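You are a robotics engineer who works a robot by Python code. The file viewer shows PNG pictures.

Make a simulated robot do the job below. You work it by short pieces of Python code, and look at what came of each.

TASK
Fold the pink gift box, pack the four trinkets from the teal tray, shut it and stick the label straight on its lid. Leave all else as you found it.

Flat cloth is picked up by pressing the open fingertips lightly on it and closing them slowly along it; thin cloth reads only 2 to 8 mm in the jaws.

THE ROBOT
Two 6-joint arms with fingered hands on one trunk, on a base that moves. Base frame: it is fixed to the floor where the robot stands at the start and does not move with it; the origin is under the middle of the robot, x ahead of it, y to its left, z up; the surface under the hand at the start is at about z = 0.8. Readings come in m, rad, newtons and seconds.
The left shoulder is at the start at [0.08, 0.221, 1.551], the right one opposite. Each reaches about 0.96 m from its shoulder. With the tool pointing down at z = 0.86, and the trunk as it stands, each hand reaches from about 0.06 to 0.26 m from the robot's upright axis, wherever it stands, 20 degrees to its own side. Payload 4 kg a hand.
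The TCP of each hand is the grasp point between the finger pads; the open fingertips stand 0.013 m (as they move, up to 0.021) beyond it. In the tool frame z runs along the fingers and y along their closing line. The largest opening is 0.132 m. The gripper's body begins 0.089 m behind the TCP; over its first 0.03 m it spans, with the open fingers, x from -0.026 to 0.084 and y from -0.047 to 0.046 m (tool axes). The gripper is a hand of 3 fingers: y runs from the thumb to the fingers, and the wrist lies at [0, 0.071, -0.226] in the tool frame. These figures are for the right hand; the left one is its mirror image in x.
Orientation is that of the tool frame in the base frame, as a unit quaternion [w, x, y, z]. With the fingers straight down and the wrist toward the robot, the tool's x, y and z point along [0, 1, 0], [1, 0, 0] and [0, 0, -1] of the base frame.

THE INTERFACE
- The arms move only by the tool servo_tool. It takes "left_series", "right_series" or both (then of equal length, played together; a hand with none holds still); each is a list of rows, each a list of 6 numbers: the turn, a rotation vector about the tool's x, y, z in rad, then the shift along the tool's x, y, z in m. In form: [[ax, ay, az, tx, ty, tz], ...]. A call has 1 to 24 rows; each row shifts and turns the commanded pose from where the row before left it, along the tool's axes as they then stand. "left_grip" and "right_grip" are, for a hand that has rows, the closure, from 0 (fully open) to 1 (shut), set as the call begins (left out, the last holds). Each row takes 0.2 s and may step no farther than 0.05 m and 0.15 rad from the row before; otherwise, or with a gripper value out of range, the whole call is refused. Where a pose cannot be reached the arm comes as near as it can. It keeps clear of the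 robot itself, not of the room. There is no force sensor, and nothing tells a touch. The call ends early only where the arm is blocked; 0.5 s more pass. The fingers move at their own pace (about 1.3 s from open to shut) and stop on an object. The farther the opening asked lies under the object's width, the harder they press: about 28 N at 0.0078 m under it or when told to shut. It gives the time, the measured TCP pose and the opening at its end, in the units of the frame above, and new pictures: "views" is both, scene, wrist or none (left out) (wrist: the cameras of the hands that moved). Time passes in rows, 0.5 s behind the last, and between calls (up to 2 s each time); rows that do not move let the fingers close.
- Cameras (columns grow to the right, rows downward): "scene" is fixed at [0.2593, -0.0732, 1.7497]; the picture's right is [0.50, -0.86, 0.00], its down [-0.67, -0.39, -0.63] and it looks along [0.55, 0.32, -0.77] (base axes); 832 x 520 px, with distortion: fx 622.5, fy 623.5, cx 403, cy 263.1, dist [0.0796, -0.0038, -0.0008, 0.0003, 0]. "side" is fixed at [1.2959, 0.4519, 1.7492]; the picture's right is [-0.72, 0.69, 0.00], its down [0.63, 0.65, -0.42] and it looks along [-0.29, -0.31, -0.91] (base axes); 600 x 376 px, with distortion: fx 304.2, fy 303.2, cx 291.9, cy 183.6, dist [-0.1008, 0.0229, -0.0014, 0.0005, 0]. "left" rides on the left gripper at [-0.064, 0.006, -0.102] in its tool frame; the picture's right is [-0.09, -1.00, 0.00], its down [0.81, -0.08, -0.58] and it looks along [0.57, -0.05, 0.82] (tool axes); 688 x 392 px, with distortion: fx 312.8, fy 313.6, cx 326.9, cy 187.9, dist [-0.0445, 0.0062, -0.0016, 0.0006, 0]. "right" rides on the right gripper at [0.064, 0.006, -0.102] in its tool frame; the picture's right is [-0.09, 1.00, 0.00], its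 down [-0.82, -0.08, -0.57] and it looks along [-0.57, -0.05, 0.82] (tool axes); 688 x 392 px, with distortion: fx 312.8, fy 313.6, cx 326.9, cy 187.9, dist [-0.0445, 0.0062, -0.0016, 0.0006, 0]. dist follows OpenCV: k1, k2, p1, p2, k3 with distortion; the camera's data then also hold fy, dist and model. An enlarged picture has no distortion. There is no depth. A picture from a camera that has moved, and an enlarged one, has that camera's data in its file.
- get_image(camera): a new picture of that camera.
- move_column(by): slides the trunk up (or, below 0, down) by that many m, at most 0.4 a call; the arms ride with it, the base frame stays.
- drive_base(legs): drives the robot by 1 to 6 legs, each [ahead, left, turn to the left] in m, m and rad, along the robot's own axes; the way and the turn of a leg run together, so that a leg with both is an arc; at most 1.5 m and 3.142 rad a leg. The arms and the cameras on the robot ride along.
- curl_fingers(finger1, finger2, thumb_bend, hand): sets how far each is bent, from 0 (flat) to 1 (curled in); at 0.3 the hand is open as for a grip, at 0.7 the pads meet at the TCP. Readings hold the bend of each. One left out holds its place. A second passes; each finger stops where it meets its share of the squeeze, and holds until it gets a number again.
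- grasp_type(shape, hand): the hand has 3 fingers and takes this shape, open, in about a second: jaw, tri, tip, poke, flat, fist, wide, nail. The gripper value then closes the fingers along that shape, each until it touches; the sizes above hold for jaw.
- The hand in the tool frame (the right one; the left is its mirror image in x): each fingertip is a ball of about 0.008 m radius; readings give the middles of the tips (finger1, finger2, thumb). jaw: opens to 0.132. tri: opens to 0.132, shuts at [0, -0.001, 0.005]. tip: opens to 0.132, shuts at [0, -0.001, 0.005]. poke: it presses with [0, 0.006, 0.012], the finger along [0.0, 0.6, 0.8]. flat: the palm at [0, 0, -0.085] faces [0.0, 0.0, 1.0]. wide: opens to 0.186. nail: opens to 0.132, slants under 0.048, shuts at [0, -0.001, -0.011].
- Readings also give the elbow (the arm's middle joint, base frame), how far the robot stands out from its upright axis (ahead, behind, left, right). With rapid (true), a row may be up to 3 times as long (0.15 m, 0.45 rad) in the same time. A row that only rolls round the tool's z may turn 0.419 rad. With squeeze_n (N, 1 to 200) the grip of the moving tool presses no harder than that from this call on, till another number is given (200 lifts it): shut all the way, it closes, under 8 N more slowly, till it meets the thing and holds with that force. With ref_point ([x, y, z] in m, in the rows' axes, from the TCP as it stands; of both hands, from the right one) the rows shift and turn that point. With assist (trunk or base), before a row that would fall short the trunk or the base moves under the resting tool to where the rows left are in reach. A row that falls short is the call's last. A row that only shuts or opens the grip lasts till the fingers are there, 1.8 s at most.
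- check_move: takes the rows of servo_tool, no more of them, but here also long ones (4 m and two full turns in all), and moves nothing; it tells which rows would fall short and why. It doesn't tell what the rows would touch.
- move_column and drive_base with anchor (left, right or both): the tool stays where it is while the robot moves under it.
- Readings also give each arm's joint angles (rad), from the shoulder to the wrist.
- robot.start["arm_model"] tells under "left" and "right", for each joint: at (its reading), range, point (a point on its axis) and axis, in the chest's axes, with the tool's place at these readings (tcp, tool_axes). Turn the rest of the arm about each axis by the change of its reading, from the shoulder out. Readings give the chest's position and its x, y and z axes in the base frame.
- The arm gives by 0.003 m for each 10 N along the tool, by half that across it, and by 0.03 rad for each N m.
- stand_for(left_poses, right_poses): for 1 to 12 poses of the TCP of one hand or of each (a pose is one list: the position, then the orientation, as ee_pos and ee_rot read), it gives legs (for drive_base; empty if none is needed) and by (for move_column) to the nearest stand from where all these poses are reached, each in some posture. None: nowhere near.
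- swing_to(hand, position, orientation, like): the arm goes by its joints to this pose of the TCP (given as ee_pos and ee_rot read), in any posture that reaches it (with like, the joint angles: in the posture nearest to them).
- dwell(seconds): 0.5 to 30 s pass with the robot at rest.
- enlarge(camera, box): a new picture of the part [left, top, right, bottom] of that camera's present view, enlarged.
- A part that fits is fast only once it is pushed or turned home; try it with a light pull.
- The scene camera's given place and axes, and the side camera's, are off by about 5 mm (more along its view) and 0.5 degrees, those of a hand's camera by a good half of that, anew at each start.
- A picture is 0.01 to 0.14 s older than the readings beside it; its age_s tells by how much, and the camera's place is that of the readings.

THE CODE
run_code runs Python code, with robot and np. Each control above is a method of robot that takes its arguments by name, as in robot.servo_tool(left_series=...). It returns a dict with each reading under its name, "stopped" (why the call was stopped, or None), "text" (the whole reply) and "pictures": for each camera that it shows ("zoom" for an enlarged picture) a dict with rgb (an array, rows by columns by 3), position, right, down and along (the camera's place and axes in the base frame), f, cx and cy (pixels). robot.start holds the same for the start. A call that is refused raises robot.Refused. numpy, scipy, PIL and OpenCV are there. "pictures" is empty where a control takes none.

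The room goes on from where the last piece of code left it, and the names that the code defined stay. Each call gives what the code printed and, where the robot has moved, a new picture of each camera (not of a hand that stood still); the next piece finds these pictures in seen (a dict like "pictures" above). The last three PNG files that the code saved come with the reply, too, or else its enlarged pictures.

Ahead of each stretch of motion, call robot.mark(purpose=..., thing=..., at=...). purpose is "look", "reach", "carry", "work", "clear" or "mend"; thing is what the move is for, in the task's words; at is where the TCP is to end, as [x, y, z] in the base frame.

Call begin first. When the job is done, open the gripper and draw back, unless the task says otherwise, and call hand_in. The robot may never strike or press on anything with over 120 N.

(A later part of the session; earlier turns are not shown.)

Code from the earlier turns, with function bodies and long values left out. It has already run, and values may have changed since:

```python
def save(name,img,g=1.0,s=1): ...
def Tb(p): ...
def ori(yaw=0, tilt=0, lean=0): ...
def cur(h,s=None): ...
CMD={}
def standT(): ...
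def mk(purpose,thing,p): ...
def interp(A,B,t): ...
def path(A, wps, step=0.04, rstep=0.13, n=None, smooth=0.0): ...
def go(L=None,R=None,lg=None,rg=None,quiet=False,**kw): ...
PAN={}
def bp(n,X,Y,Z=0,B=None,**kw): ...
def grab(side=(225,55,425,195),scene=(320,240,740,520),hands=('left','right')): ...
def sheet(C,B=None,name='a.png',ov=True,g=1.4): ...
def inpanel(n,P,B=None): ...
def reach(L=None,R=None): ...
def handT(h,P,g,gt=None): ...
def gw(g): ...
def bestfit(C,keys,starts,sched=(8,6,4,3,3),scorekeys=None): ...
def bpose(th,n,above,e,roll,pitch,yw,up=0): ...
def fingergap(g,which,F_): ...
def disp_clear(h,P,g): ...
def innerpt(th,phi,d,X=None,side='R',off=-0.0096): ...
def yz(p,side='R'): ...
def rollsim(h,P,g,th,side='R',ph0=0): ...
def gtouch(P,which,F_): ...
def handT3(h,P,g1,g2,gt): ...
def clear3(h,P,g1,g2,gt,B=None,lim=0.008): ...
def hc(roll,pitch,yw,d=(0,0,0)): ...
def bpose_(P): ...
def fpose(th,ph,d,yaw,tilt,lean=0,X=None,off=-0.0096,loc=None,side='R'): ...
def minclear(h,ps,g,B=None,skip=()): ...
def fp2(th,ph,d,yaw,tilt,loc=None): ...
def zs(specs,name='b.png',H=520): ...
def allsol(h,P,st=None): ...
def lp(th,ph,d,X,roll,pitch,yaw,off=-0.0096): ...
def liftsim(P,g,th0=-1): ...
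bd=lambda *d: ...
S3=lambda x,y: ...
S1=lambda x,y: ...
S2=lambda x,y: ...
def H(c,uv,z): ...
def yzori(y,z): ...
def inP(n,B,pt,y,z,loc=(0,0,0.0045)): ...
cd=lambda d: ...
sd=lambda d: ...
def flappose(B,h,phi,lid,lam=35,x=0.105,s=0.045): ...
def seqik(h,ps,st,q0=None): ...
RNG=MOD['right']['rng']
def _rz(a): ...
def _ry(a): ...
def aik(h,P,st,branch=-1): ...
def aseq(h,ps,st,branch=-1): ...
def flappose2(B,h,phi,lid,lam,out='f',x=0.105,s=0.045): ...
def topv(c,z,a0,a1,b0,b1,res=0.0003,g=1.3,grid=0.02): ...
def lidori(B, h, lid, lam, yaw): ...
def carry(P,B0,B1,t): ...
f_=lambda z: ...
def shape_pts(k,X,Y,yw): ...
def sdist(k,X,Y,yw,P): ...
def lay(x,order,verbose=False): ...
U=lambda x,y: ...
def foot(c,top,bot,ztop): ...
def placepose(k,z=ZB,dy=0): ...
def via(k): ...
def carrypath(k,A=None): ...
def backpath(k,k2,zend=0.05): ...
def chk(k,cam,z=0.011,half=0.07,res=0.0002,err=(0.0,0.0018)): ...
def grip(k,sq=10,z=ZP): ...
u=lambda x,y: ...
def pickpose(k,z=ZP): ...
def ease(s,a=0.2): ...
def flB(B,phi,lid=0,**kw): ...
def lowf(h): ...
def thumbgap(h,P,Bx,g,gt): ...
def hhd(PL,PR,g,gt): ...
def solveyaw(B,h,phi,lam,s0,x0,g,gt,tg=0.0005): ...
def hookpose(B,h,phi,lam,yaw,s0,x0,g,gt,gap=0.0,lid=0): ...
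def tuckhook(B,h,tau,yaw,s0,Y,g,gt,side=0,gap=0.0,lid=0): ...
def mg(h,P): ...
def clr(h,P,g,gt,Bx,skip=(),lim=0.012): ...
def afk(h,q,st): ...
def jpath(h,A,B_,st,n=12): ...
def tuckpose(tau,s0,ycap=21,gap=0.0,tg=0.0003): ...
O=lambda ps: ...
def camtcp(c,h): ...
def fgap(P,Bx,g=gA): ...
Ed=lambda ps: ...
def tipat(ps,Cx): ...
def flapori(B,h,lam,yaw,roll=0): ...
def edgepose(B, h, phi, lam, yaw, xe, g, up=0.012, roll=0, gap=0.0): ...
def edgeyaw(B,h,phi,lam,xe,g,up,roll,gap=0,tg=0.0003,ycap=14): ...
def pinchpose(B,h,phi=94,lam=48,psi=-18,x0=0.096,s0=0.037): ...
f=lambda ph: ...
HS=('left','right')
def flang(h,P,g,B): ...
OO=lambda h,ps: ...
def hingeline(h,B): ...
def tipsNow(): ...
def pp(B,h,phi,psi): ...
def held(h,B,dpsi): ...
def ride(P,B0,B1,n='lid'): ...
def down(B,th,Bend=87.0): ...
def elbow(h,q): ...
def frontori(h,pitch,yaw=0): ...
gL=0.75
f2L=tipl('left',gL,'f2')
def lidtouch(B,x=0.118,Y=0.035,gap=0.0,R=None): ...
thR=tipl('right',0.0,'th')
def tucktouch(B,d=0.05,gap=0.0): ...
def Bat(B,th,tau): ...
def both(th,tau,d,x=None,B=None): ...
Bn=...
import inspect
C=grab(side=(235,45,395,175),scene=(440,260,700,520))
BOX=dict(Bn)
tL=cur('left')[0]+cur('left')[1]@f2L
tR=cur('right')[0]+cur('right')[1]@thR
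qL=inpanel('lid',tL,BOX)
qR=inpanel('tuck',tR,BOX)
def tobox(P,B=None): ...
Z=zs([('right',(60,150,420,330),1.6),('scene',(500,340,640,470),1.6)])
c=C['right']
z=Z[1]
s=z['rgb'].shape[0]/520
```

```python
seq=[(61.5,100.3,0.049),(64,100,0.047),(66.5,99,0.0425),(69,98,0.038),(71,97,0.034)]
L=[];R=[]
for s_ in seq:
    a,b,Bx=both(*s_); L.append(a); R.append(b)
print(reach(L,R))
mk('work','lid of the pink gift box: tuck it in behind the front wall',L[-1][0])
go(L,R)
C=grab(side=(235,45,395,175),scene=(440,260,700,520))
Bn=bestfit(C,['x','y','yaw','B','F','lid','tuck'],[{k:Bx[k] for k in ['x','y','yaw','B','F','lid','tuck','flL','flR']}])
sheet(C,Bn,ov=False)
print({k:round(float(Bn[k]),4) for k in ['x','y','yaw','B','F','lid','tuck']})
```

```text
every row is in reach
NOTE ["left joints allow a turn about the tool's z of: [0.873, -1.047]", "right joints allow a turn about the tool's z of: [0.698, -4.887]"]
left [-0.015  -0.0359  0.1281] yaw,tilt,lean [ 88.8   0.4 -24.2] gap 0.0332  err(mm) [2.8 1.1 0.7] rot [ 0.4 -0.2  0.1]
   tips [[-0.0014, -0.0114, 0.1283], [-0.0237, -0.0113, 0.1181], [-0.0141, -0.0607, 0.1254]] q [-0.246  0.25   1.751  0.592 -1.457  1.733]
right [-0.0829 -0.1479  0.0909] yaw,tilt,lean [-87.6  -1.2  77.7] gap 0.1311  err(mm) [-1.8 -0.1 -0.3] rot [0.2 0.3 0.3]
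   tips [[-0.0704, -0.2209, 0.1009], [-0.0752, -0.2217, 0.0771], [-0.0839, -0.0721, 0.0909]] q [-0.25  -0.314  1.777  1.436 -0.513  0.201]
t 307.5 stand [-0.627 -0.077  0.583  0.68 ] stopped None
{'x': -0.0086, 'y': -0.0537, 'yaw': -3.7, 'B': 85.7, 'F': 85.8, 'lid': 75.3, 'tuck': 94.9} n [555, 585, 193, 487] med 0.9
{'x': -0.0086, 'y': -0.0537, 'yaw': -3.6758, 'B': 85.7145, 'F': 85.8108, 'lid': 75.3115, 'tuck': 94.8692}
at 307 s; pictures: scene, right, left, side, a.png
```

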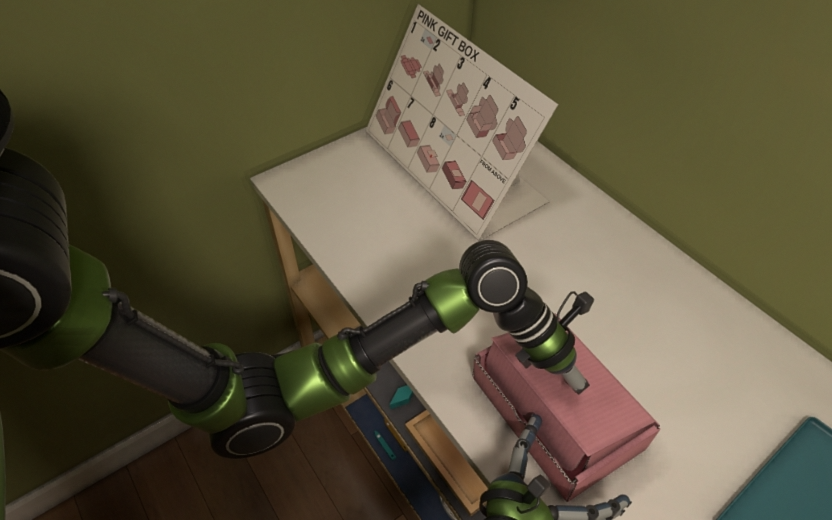

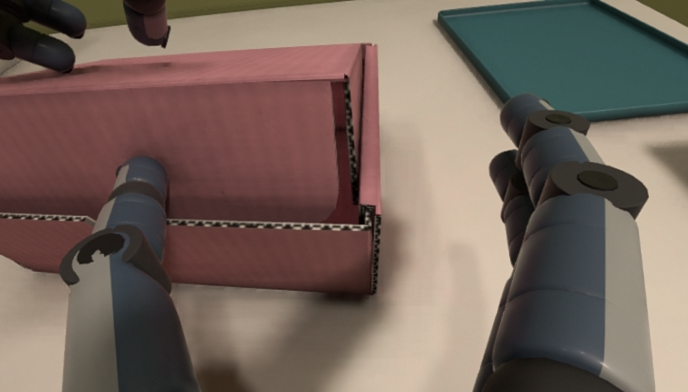

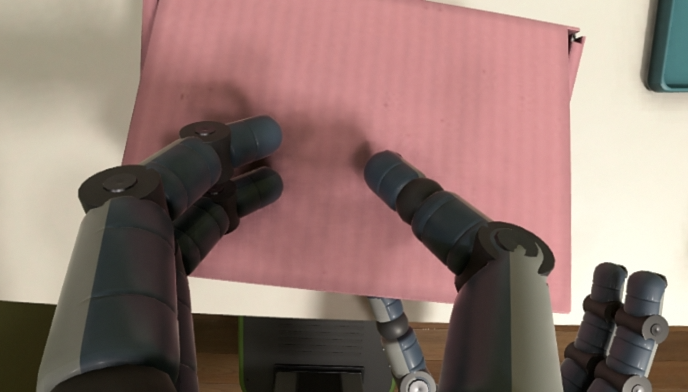

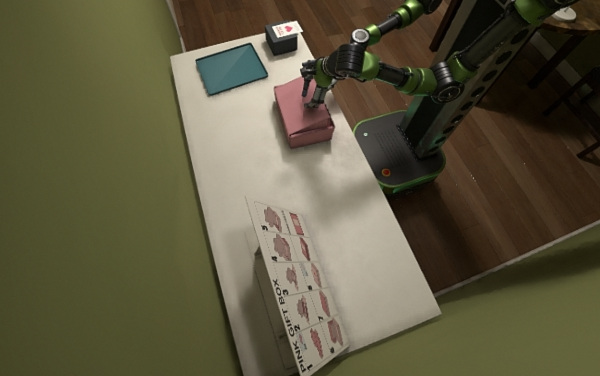

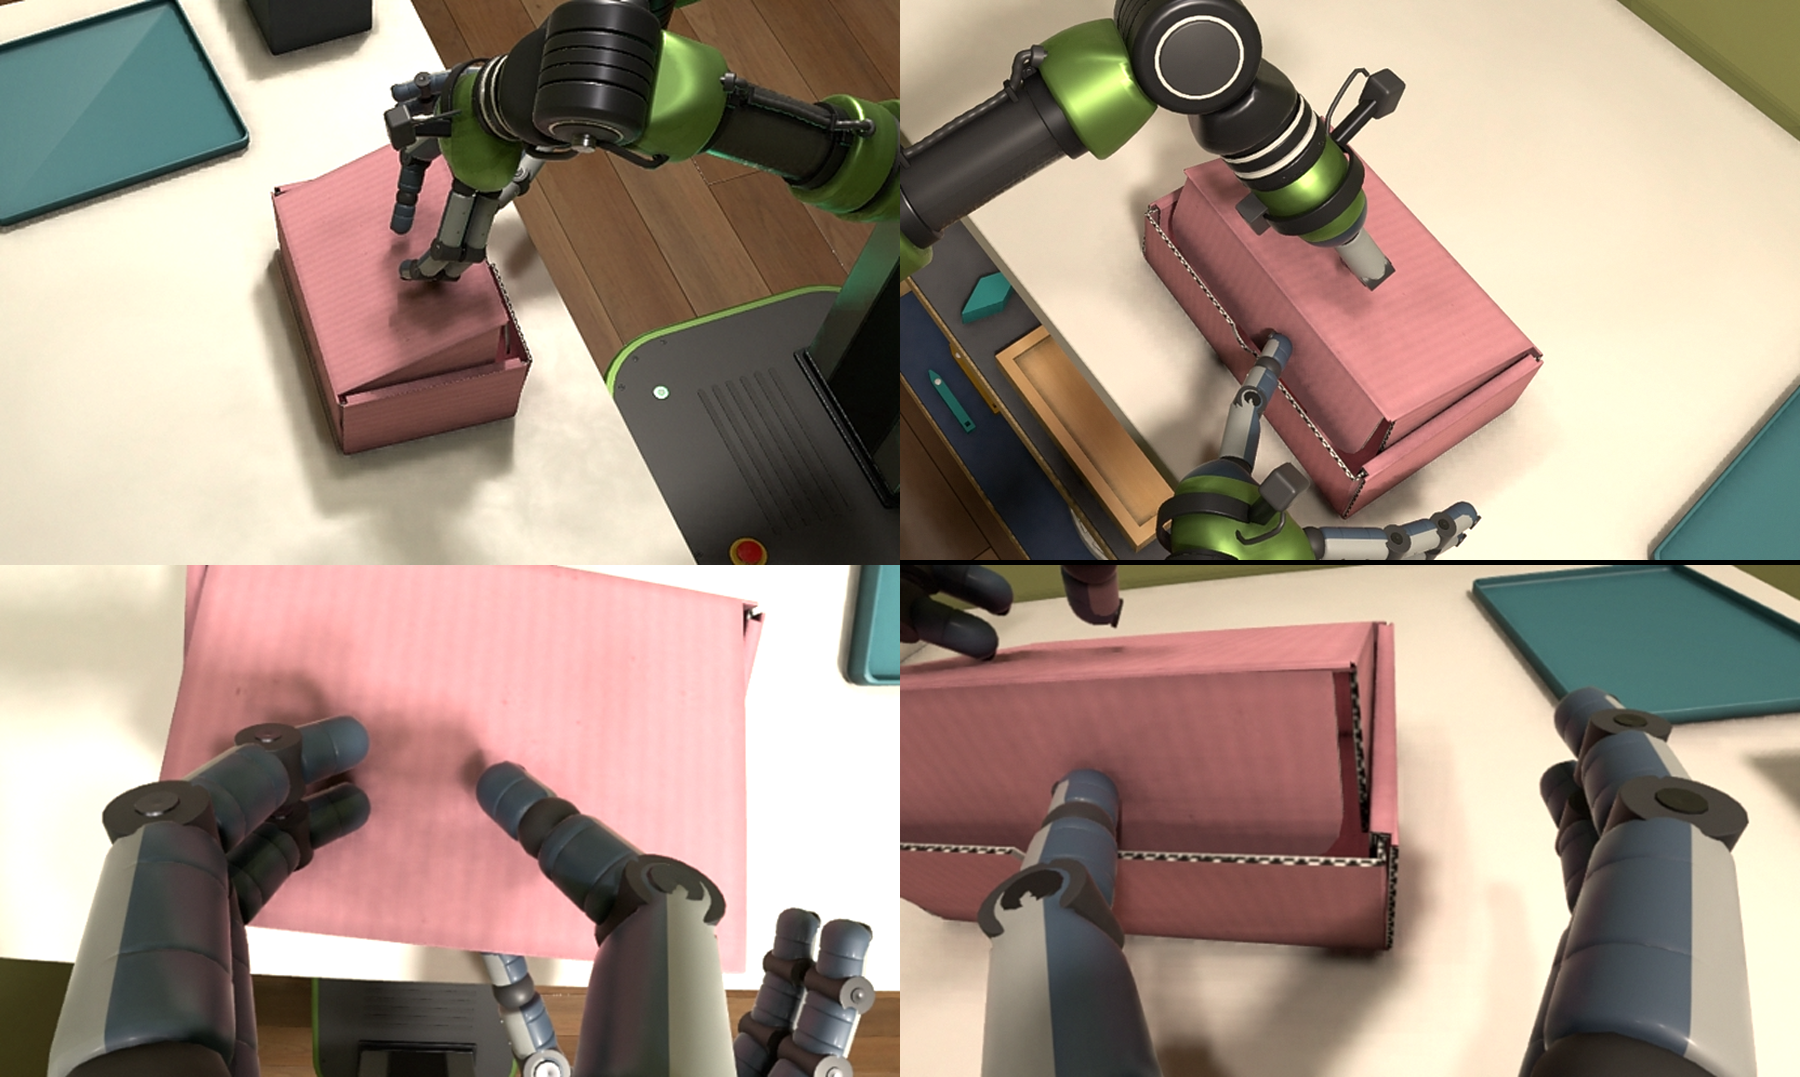

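```python
BOX=dict(Bn)
tL=cur('left')[0]+cur('left')[1]@f2L
qL=inpanel('lid',tL,BOX); print(qL)
ER={h:cur(h)[0]-CMD[h][0] for h in('left','right')}
ths=[71.5,73,76,79.5,83,86,88.5,90.3,91.5]
L=[both(t,90,0.03)[0] for t in ths]
Bx=both(91.5,84,0.03)[2]
print(np.round(L[-1][0],4),minclear('left',[(L[-1][0]+ER['left'],L[-1][1])],gw(0.75) if 0 else gL,Bx))
A=CMD['right']; 
Rw=[(A[0]+np.array([-0.018,-0.001,0.004]),A[1]),(A[0]+np.array([-0.05,-0.035,0.025]),A[1])]
R=path(A,Rw,n=len(L),smooth=0.3)
print(reach(L,R)); print([minclear('right',[p],0,both(t,90,0.03)[2]) for p,t in zip(R,ths)])
print([disp_clear('right',p,0) for p in R[-2:]])
```

```text
[ 0.2601  0.0415 -0.0102]
[-0.027  -0.0363  0.0899] {'lid': (0.6, 'f2tip', 0)}
every row is in reach
[{'F': (8.5, 'thtip', 0), 'tuck': (-0.4, 'thtip', 0)}, {'F': (10.7, 'thtip', 0), 'tuck': (7.4, 'thtip', 0)}, {'F': (14.8, 'thtip', 0), 'tuck': (15.0, 'thtip', 0)}, {'F': (19.7, 'thtip', 0)}, {}, {}, {}, {}, {}]
['f2tip 147', 'f2tip 142']
at 307 s; pictures: scene, side
```

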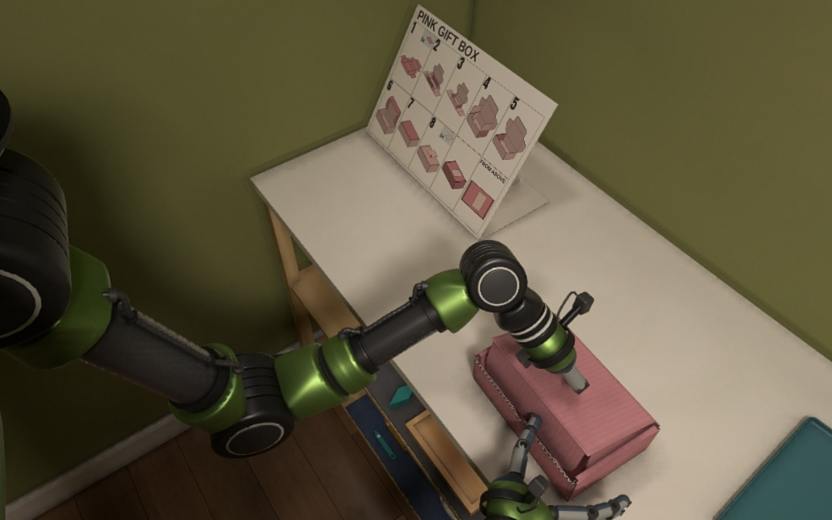

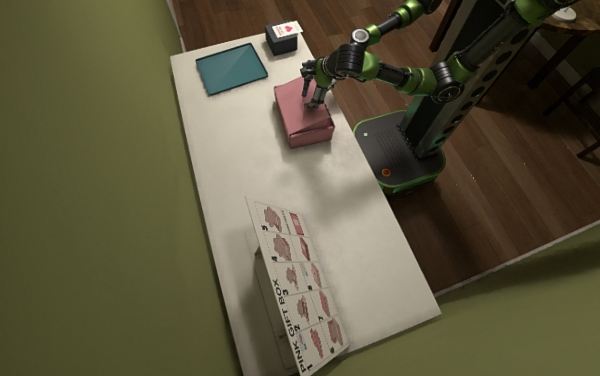

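```python
mk('work','lid of the pink gift box: press it shut',L[-1][0])
go(L,R)
C=grab(side=(235,45,395,175),scene=(440,260,700,520))
Bn=bestfit(C,['x','y','yaw','B','F','lid','tuck'],[{k:Bx[k] for k in ['x','y','yaw','B','F','lid','tuck','flL','flR']}])
sheet(C,Bn,ov=False)
print({k:round(float(Bn[k]),4) for k in ['x','y','yaw','B','F','lid','tuck']})
```

```text
NOTE ["left joints allow a turn about the tool's z of: [1.047, -1.047]", "right joints allow a turn about the tool's z of: [0.873, -4.887]"]
left [-0.0242 -0.0339  0.0913] yaw,tilt,lean [ 88.7   0.6 -23.8] gap 0.0336  err(mm) [2.8 2.4 1.4] rot [0.5 0.2 0.1]
   tips [[-0.0106, -0.0095, 0.0915], [-0.0327, -0.0086, 0.0825], [-0.0232, -0.0587, 0.0885]] q [-0.251  0.199  1.705  0.597 -1.379  1.686]
right [-0.1324 -0.1823  0.117 ] yaw,tilt,lean [-87.5  -0.9  77.9] gap 0.1311  err(mm) [-1.3  0.4  0.8] rot [0.2 0.1 0. ]
   tips [[-0.1203, -0.2553, 0.1271], [-0.125, -0.2561, 0.1033], [-0.1326, -0.107, 0.1161]] q [-0.15  -0.471  1.957  1.415 -0.611  0.218]
t 309.8 stand [-0.627 -0.078  0.582  0.68 ] stopped None
{'x': -0.0075, 'y': -0.0539, 'yaw': -3.6, 'B': 88.0, 'F': 84.5, 'lid': 92.9, 'tuck': 61.2} n [631, 570, 310, 557] med 0.81
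{'x': -0.0075, 'y': -0.0539, 'yaw': -3.6137, 'B': 87.9832, 'F': 84.5424, 'lid': 92.9358, 'tuck': 61.1929}
at 310 s; pictures: scene, right, left, side, a.png
```

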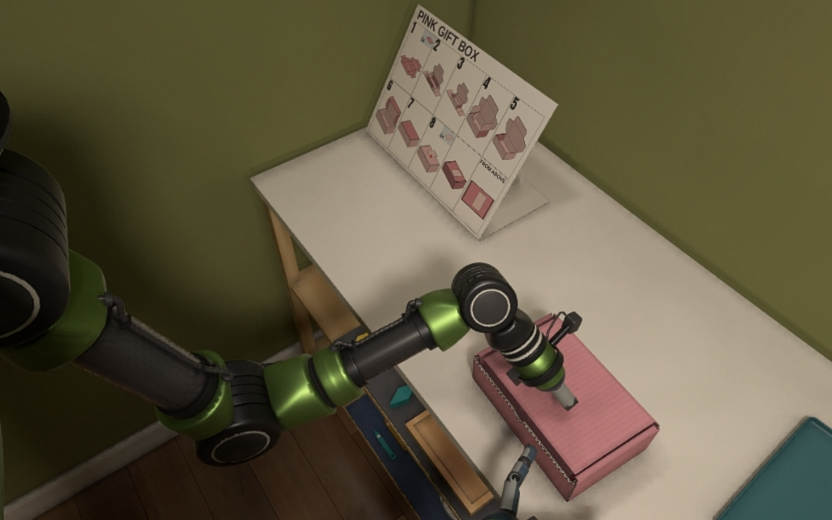

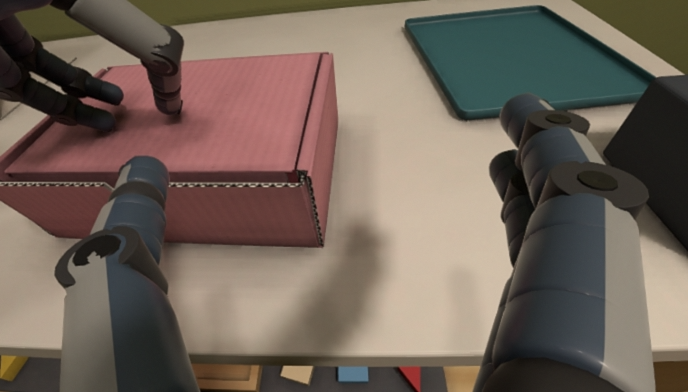

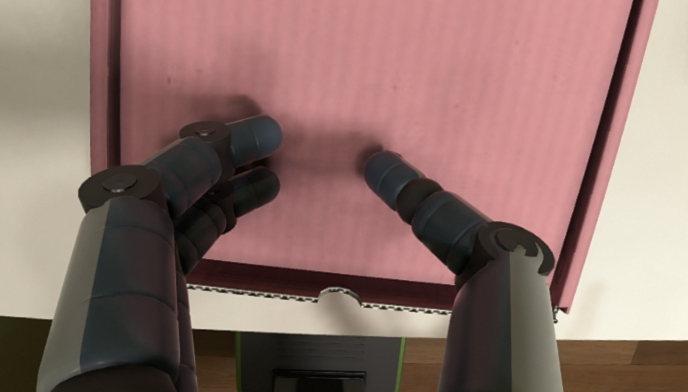

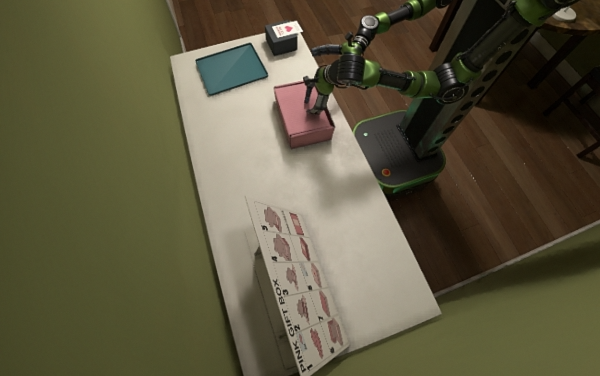

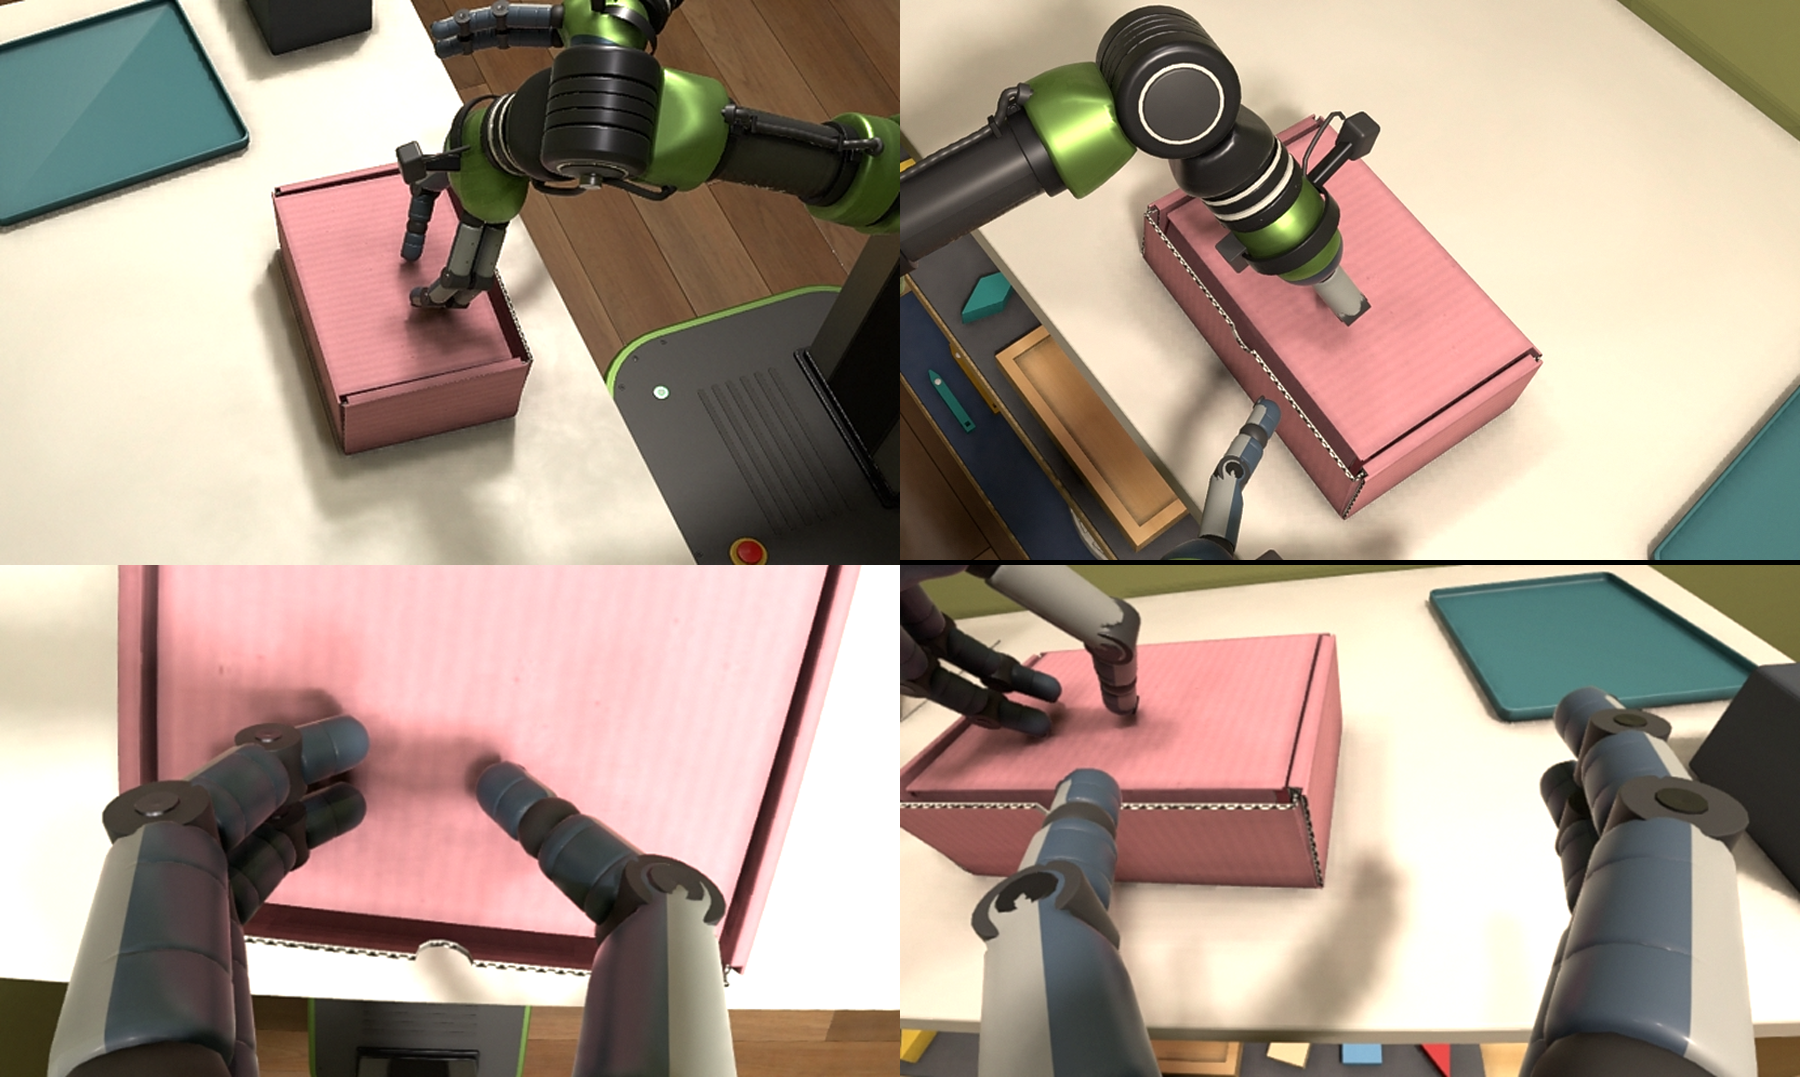

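```python
Z=zs([('right',(180,120,380,260),1.5),('scene',(530,410,620,505),1.5),('scene',(365,90,505,230),1.7),('side',(265,70,345,155),1.5)],H=600)
```

```text
at 310 s; pictures: none, as the robot has not moved
```

View b.png

```text
The path b.png is not an absolute path, it should start with `/`. Maybe you meant /b.png?
```

```python
import os
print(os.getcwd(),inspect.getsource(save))
Z=zs([('right',(180,120,380,260),1.5),('scene',(530,410,620,505),1.5),('scene',(365,90,505,230),1.7),('side',(265,70,345,155),1.5)],H=560,name='c.png')
```

```text
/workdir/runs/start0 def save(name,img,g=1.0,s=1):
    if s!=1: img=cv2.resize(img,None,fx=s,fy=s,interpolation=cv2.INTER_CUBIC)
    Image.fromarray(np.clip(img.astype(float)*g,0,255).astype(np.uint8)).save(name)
at 310 s; pictures: c.png
```

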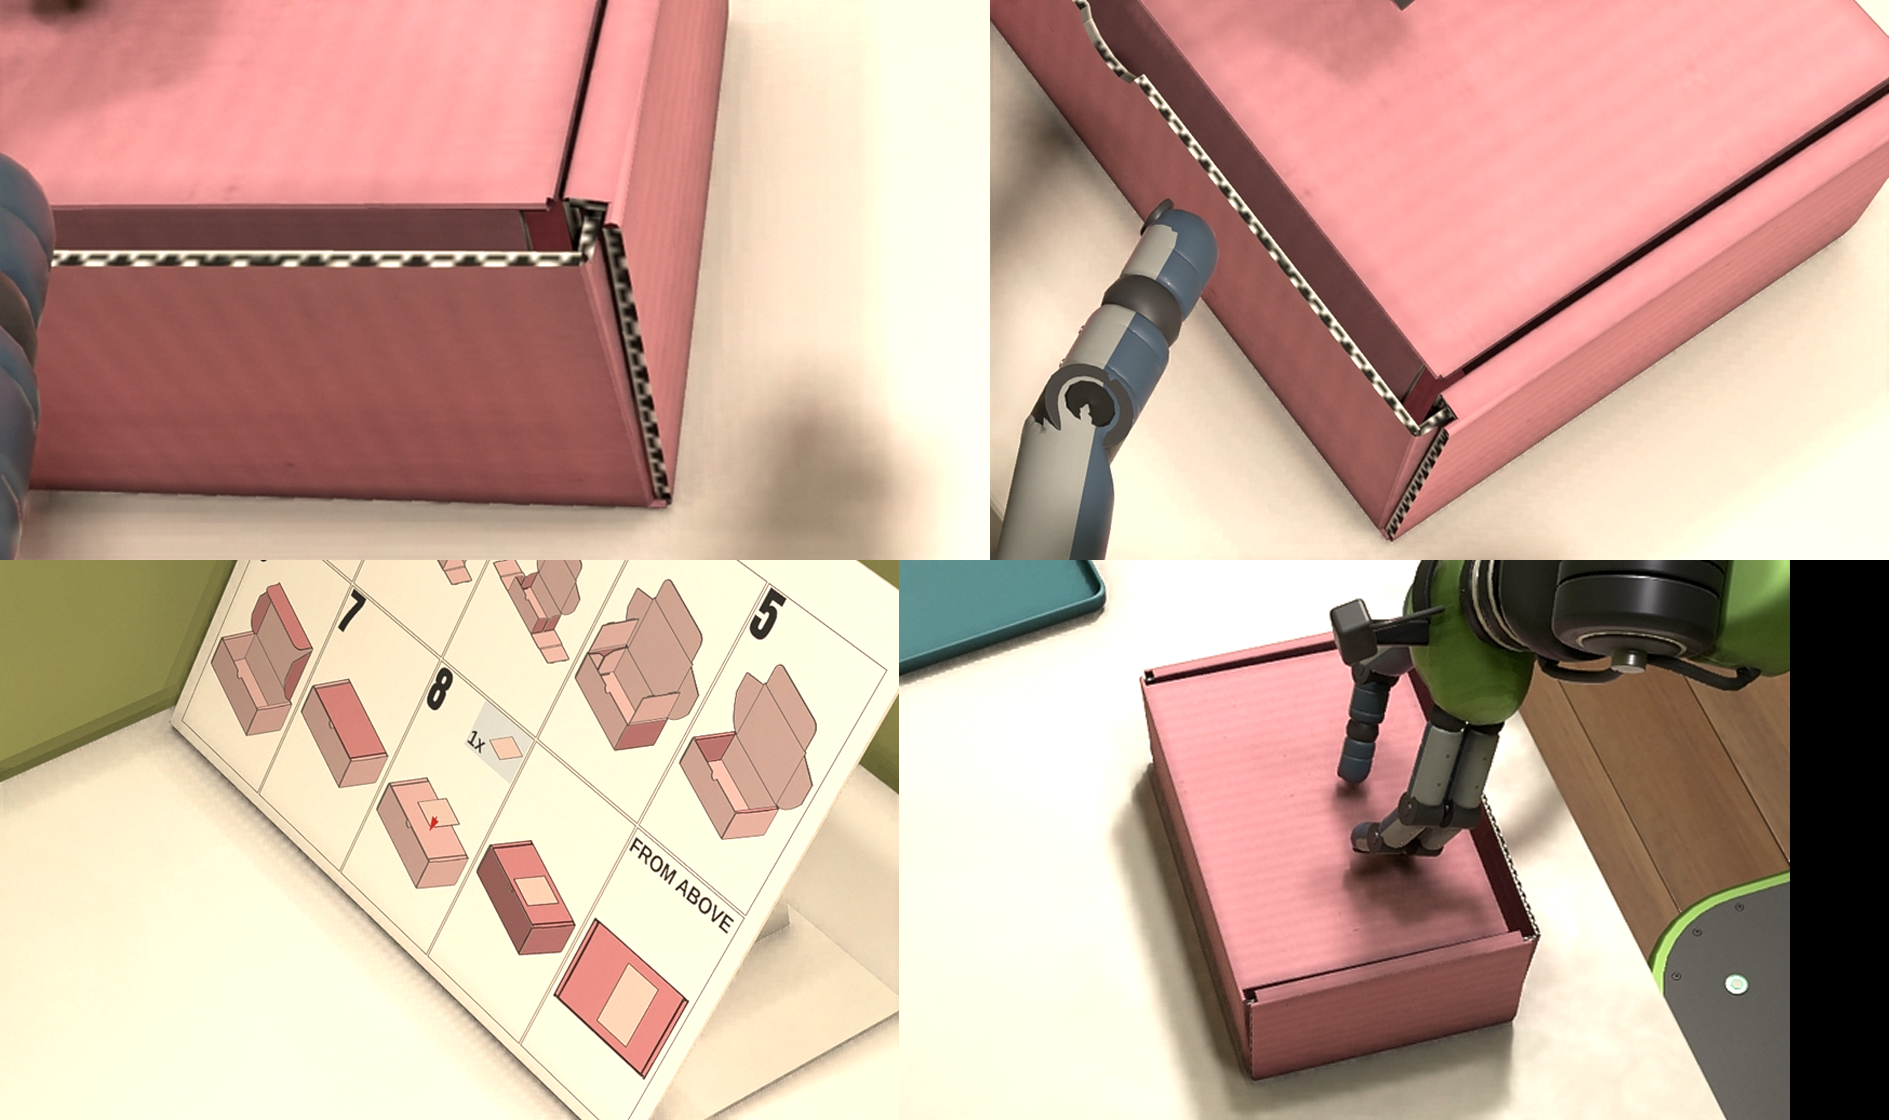

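```python
Bpress=dict(Bn)
A=CMD['left']
L=[(A[0]+np.array([0,0.001*k,dz]),A[1]) for k,dz in enumerate([0.002,0.005,0.010,0.017,0.025])]
mk('clear','lid of the pink gift box',L[-1][0])
go(L,None)
C=grab(side=(235,45,395,175),scene=(440,260,700,520))
Bn=bestfit(C,['x','y','yaw','B','F','lid'],[dict({k:Bpress[k] for k in ['x','y','yaw','B','F','flL','flR']},lid=l,tuck=85) for l in (92,88,84,80)])
sheet(C,Bn,ov=False)
print({k:round(float(Bn[k]),4) for k in ['x','y','yaw','B','F','lid','tuck']})
```

```text
NOTE ["left joints allow a turn about the tool's z of: [0.873, -1.047]"]
left [-0.0251 -0.0306  0.1158] yaw,tilt,lean [ 88.8   0.4 -23.8] gap 0.0336  err(mm) [1.8 1.7 0.9] rot [0.4 0.1 0.1]
   tips [[-0.0116, -0.0062, 0.116], [-0.0344, -0.0061, 0.107], [-0.0242, -0.0554, 0.1131]] q [-0.243  0.215  1.759  0.597 -1.438  1.719]
t 311.4 stand [-0.627 -0.078  0.582  0.68 ] stopped None
{'x': -0.0093, 'y': -0.0539, 'yaw': -3.5, 'B': 86.7, 'F': 85.8, 'lid': 94.3} n [642, 642, 319, 633] med 0.81
{'x': -0.0093, 'y': -0.0539, 'yaw': -3.4676, 'B': 86.7407, 'F': 85.7946, 'lid': 94.2593, 'tuck': 85.0}
at 311 s; pictures: scene, left, side, a.png
```

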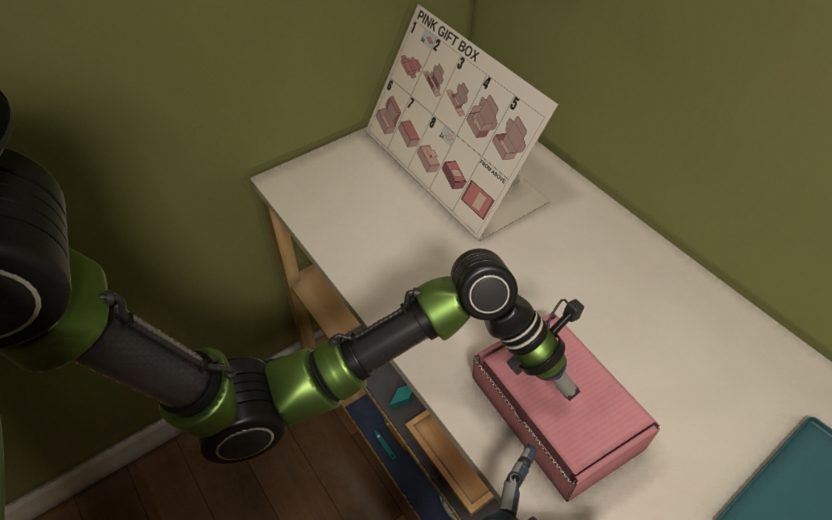

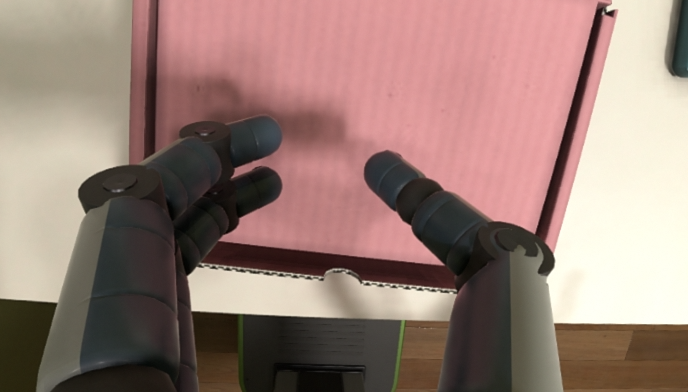

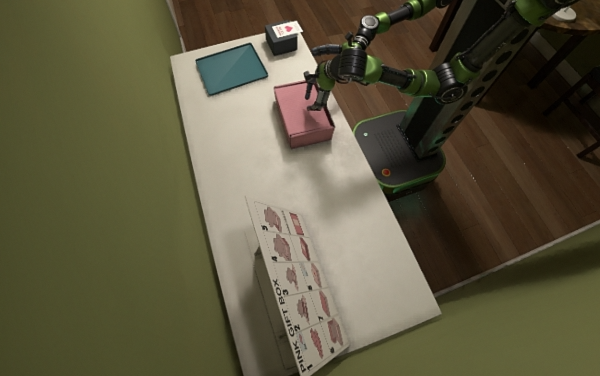

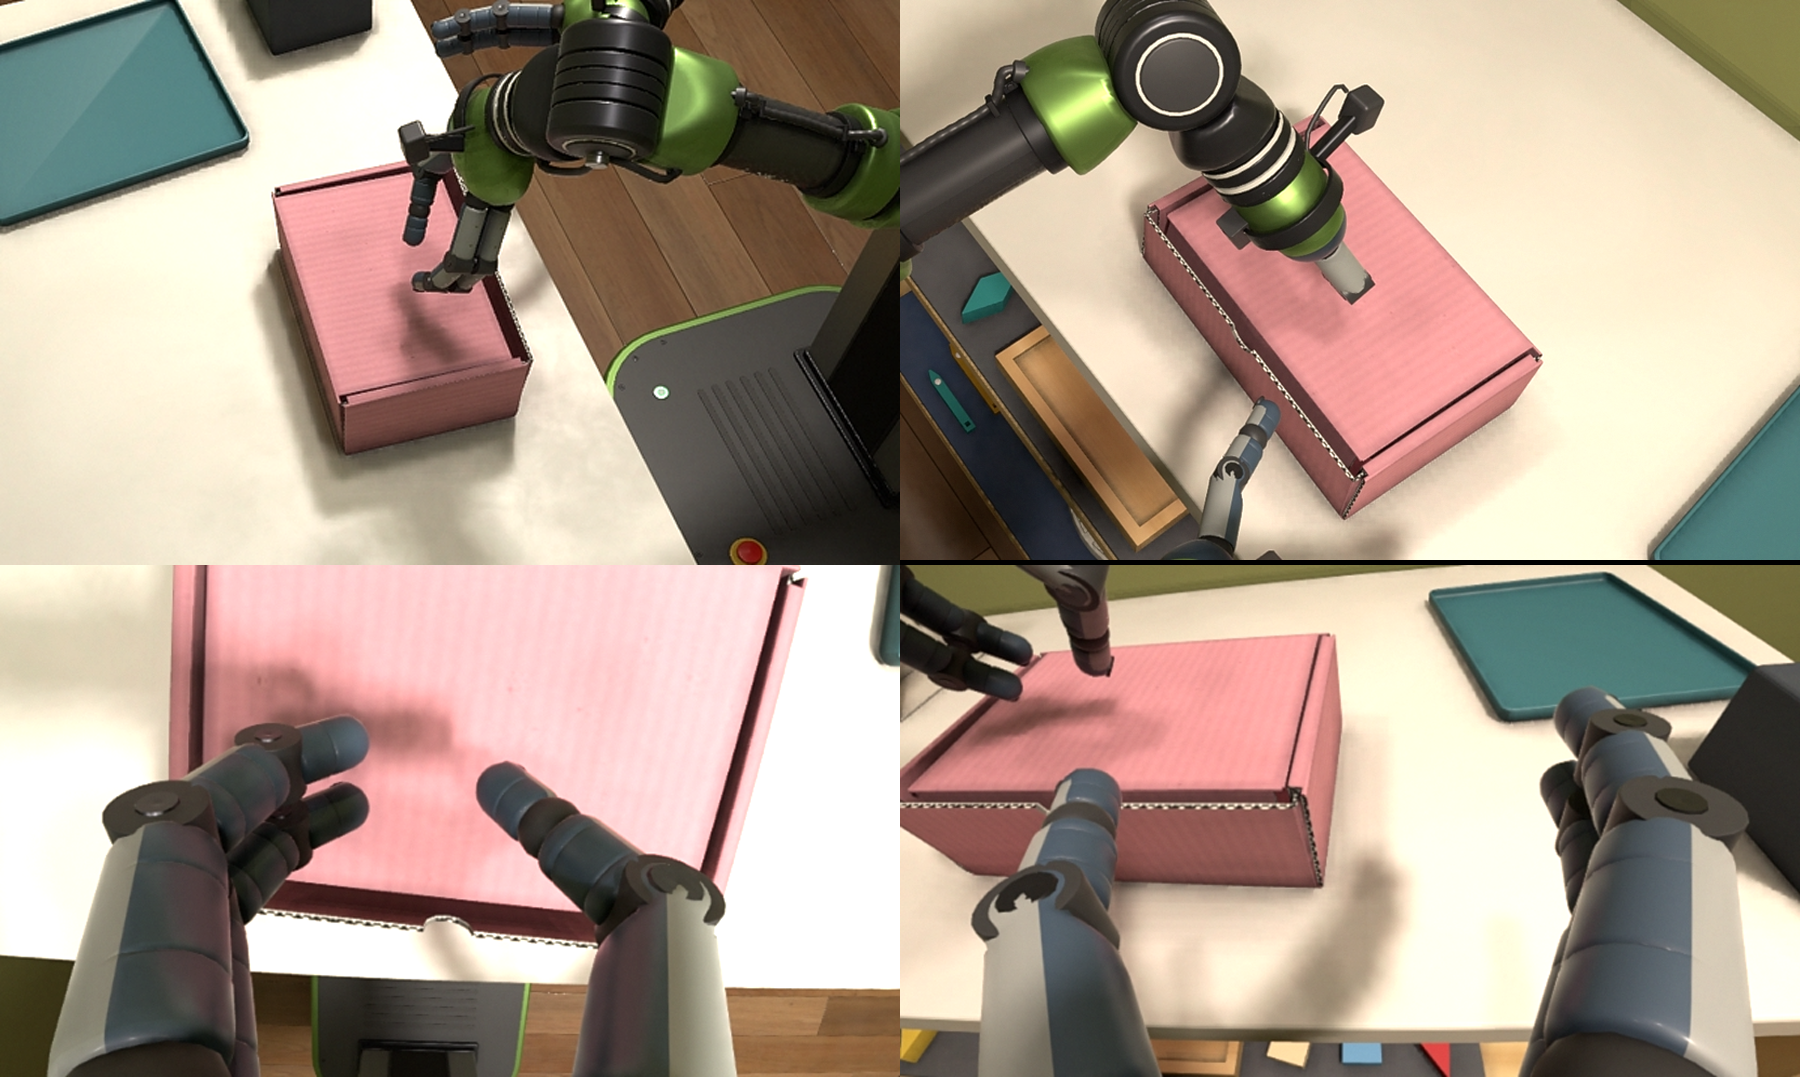

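```python
BOX=dict(Bn)
Z=zs([('side',(258,10,312,64),1.4),('right',(560,40,688,280),1.8)],H=700,name='c.png')
print(HS)
```

```text
('left', 'right')
at 311 s; pictures: none, as the robot has not moved
```

View /workdir/runs/start0/c.png

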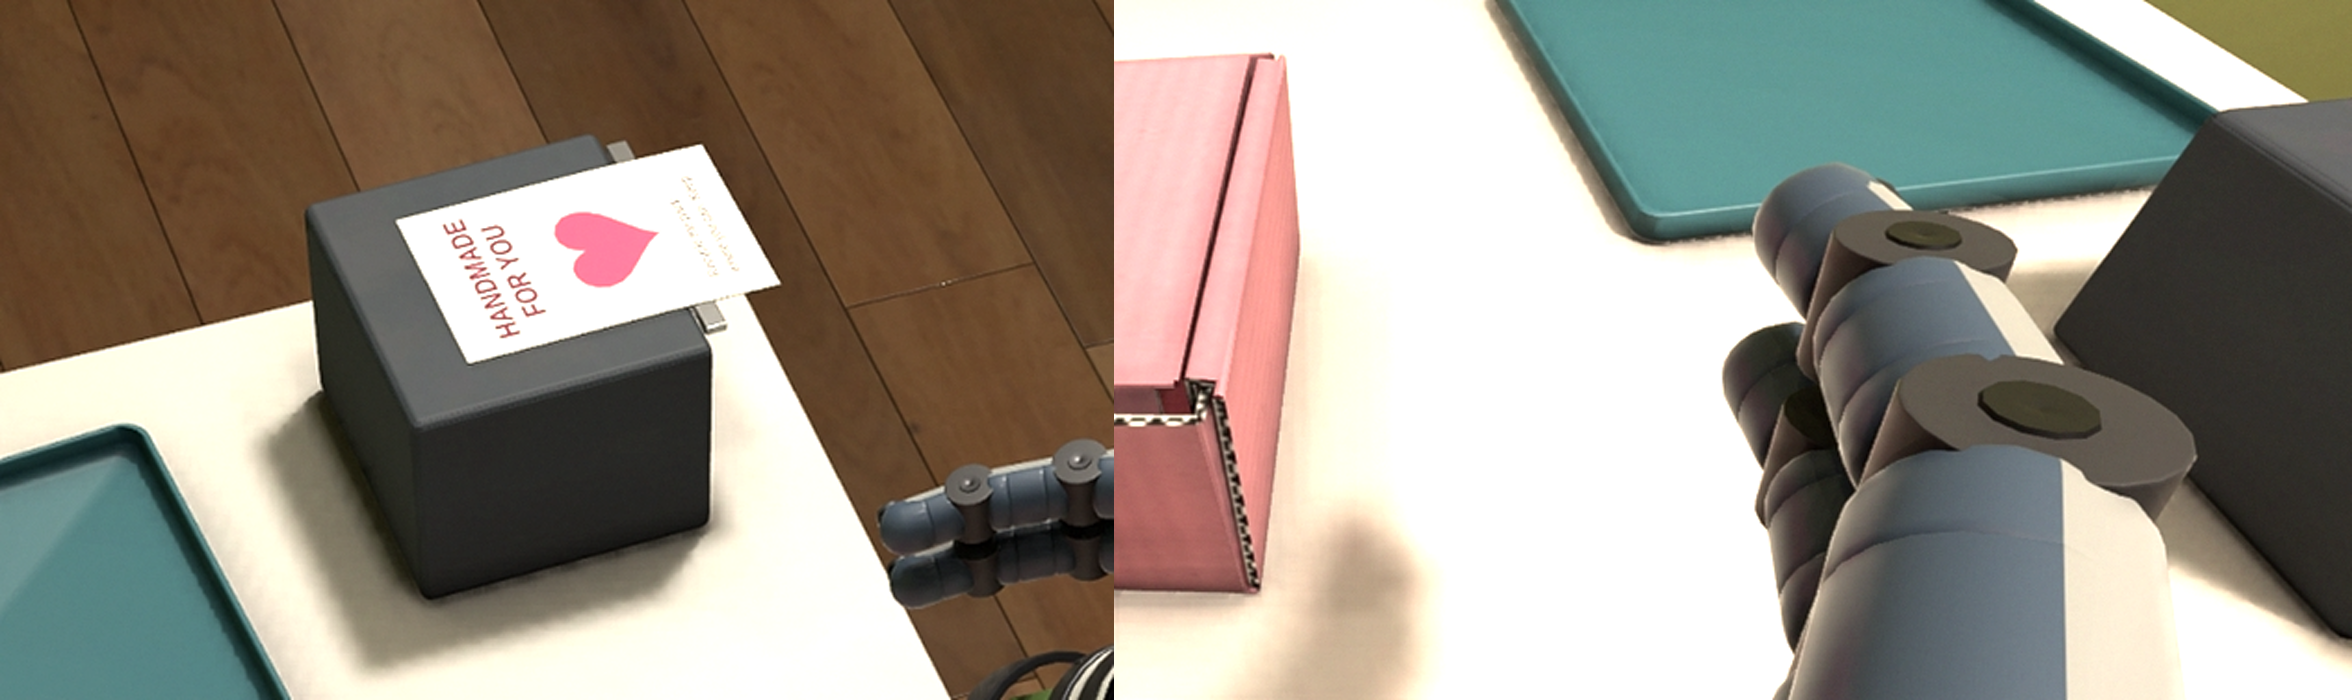

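```python
st=standT(); print(st,RNG)
z=Z[0]; s=z['rgb'].shape[0]/700
cl={'FL':(469,364),'FR':(396,219),'NL':(781,285),'NR':(702,144)}
for zz in (0.07,0.075,0.08):
    print(zz,{k:np.round(H(z,(u*s,v*s),zz)[:2],4).tolist() for k,(u,v) in cl.items()})
print('bar',[np.round(H(z,(u*s,v*s),0.072)[:2],4).tolist() for u,v in [(705,322),(726,317),(608,145),(627,141)]])
for tilt in (90,85,80,75):
    for yaw in (1.6,-8):
        for p in [(-0.19,-0.475,0.077),(-0.137,-0.475,0.077)]:
            q,m=aik('right',(np.array(p),ori(yaw,tilt)),st); print(tilt,yaw,p,np.round(q,2),round(m,2))
for tilt in (80,70,60):
    q,m=aik('right',(np.array([-0.055,-0.07,0.115]),ori(-3.5,tilt)),st); print('place',tilt,np.round(q,2),round(m,2),np.round(elbow('right',q),3))
print(aik('right',CMD['right'],st))
```

```text
(np.float64(-0.6265592380816262), np.float64(-0.07772182385682044), np.float64(0.5819), np.float64(0.6800855187782365)) [[-1.8675  1.8675]
 [-1.1519  2.1642]
 [ 0.0349  2.5656]
 [-2.8623  2.8623]
 [-2.0071  2.0071]
 [-3.002   3.002 ]]
0.07 {'FL': [-0.0342, -0.4397], 'FR': [-0.032, -0.5177], 'NL': [-0.1488, -0.4422], 'NR': [-0.1467, -0.52]}
0.075 {'FL': [-0.0326, -0.4337], 'FR': [-0.0303, -0.5113], 'NL': [-0.1465, -0.4362], 'NR': [-0.1444, -0.5136]}
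0.08 {'FL': [-0.0309, -0.4277], 'FR': [-0.0287, -0.5048], 'NL': [-0.1442, -0.4302], 'NR': [-0.1421, -0.5071]}
bar [[-0.1169, -0.4308], [-0.1246, -0.4309], [-0.114, -0.5277], [-0.121, -0.5275]]
90 1.6 (-0.19, -0.475, 0.077) [ 0.95 -0.4   1.86  0.81 -1.05 -1.24] 0.7
90 1.6 (-0.137, -0.475, 0.077) [ 0.79 -0.31  1.8   0.74 -0.95 -1.08] 0.77
90 -8 (-0.19, -0.475, 0.077) [ 0.83 -0.47  1.91  0.71 -0.83 -1.01] 0.66
90 -8 (-0.137, -0.475, 0.077) [ 0.67 -0.37  1.84  0.58 -0.76 -0.79] 0.72
85 1.6 (-0.19, -0.475, 0.077) [ 0.93 -0.4   1.92  0.69 -1.1  -1.13] 0.65
85 1.6 (-0.137, -0.475, 0.077) [ 0.77 -0.31  1.85  0.62 -1.03 -0.97] 0.71
85 -8 (-0.19, -0.475, 0.077) [ 0.81 -0.47  1.96  0.57 -0.91 -0.88] 0.6
85 -8 (-0.137, -0.475, 0.077) [ 0.65 -0.36  1.89  0.46 -0.87 -0.68] 0.67
80 1.6 (-0.19, -0.475, 0.077) [ 0.9  -0.39  1.97  0.58 -1.17 -1.03] 0.6
80 1.6 (-0.137, -0.475, 0.077) [ 0.75 -0.29  1.9   0.51 -1.12 -0.87] 0.67
80 -8 (-0.19, -0.475, 0.077) [ 0.78 -0.46  2.01  0.46 -1.01 -0.77] 0.55
80 -8 (-0.137, -0.475, 0.077) [ 0.64 -0.35  1.94  0.37 -0.98 -0.59] 0.63
75 1.6 (-0.19, -0.475, 0.077) [ 0.86 -0.38  2.01  0.48 -1.25 -0.94] 0.55
75 1.6 (-0.137, -0.475, 0.077) [ 0.72 -0.28  1.93  0.42 -1.21 -0.79] 0.63
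75 -8 (-0.19, -0.475, 0.077) [ 0.76 -0.44  2.05  0.37 -1.12 -0.68] 0.51
75 -8 (-0.137, -0.475, 0.077) [ 0.62 -0.33  1.97  0.29 -1.11 -0.52] 0.59
place 80 [-0.69 -0.03  1.75 -0.49 -1.23  0.81] 0.78 [ 0.098 -0.203 -0.376]
place 70 [-0.65  0.03  1.8  -0.34 -1.43  0.71] 0.58 [ 0.114 -0.193 -0.374]
place 60 [-0.61  0.1   1.81 -0.22 -1.63  0.64] 0.38 [ 0.137 -0.179 -0.369]
(array([-0.1502, -0.4662,  1.9498,  1.4151, -0.6081,  0.2145]), np.float64(0.6158530511939448))
at 311 s; pictures: none, as the robot has not moved
```

```python
RP=ori(1.5,88)
Ppre=(np.array([-0.182,-0.475,0.077]),RP)
A=CMD['right']
mid=(np.array([-0.185,-0.33,0.105]),interp(A,Ppre,0.6)[1])
R=path(A,[mid,(np.array([-0.2,-0.44,0.082]),interp(A,Ppre,0.92)[1]),Ppre],step=0.04,rstep=0.135,smooth=1.2)
print(len(R),reach(None,R))
for k,p in enumerate(R):
    g=min(0.7,(k+1)*0.2/1.3*0.8)
    Q,r_,N=handT('right',p,g); q,m=aik('right',p,st)
    print(k,np.round(p[0],3),disp_clear('right',p,g),disp_clear('right',p,0.7),'minz %.3f'%(Q[:,2]-r_).min(),np.round(q,2),round(m,2),minclear('right',[p],g,BOX))
```

```text
12 right hand would fall short: row 5, 6, 7, 8, 9, 10, 11, 12 (row 5: the arm would meet the robot's body; short by 0.017 m and 0.105 rad; another posture of the arm reaches the last pose; with assist th
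0 [-0.139 -0.203  0.115] f2tip 130 f2prox 147 minz 0.095 [-0.07 -0.49  1.98  1.29 -0.69  0.19] 0.58 {}
1 [-0.146 -0.224  0.113] f2mid 118 f2prox 131 minz 0.089 [ 0.01 -0.52  2.01  1.2  -0.77  0.14] 0.56 {}
2 [-0.154 -0.244  0.112] f2mid 106 f2mid 117 minz 0.083 [ 0.1  -0.54  2.03  1.11 -0.84  0.06] 0.53 {}
3 [-0.161 -0.265  0.11 ] f2mid 96 f2mid 102 minz 0.078 [ 0.19 -0.56  2.05  1.04 -0.91 -0.03] 0.51 {}
4 [-0.169 -0.286  0.108] f2dist 87 f2dist 89 minz 0.072 [ 0.28 -0.57  2.07  0.97 -0.96 -0.14] 0.5 {}
5 [-0.176 -0.306  0.107] f2tip 75 f2tip 75 minz 0.066 [ 0.37 -0.58  2.08  0.91 -1.01 -0.26] 0.49 {}
6 [-0.183 -0.329  0.104] f2tip 61 f2tip 61 minz 0.058 [ 0.47 -0.58  2.08  0.86 -1.05 -0.4 ] 0.49 {}
7 [-0.188 -0.355  0.1  ] f2tip 48 f2tip 48 minz 0.049 [ 0.58 -0.57  2.06  0.83 -1.08 -0.56] 0.5 {}
8 [-0.192 -0.383  0.094] f2tip 43 f2tip 43 minz 0.040 [ 0.7  -0.55  2.04  0.8  -1.11 -0.73] 0.53 {}
9 [-0.195 -0.412  0.088] thtip 37 thtip 37 minz 0.031 [ 0.8  -0.51  2.    0.78 -1.11 -0.9 ] 0.57 {}
10 [-0.194 -0.442  0.082] thtip 36 thtip 36 minz 0.024 [ 0.88 -0.47  1.95  0.77 -1.09 -1.05] 0.62 {}
11 [-0.182 -0.475  0.077] thtip 23 thtip 23 minz 0.017 [ 0.91 -0.39  1.88  0.75 -1.05 -1.17] 0.69 {}
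at 311 s; pictures: scene, side
```

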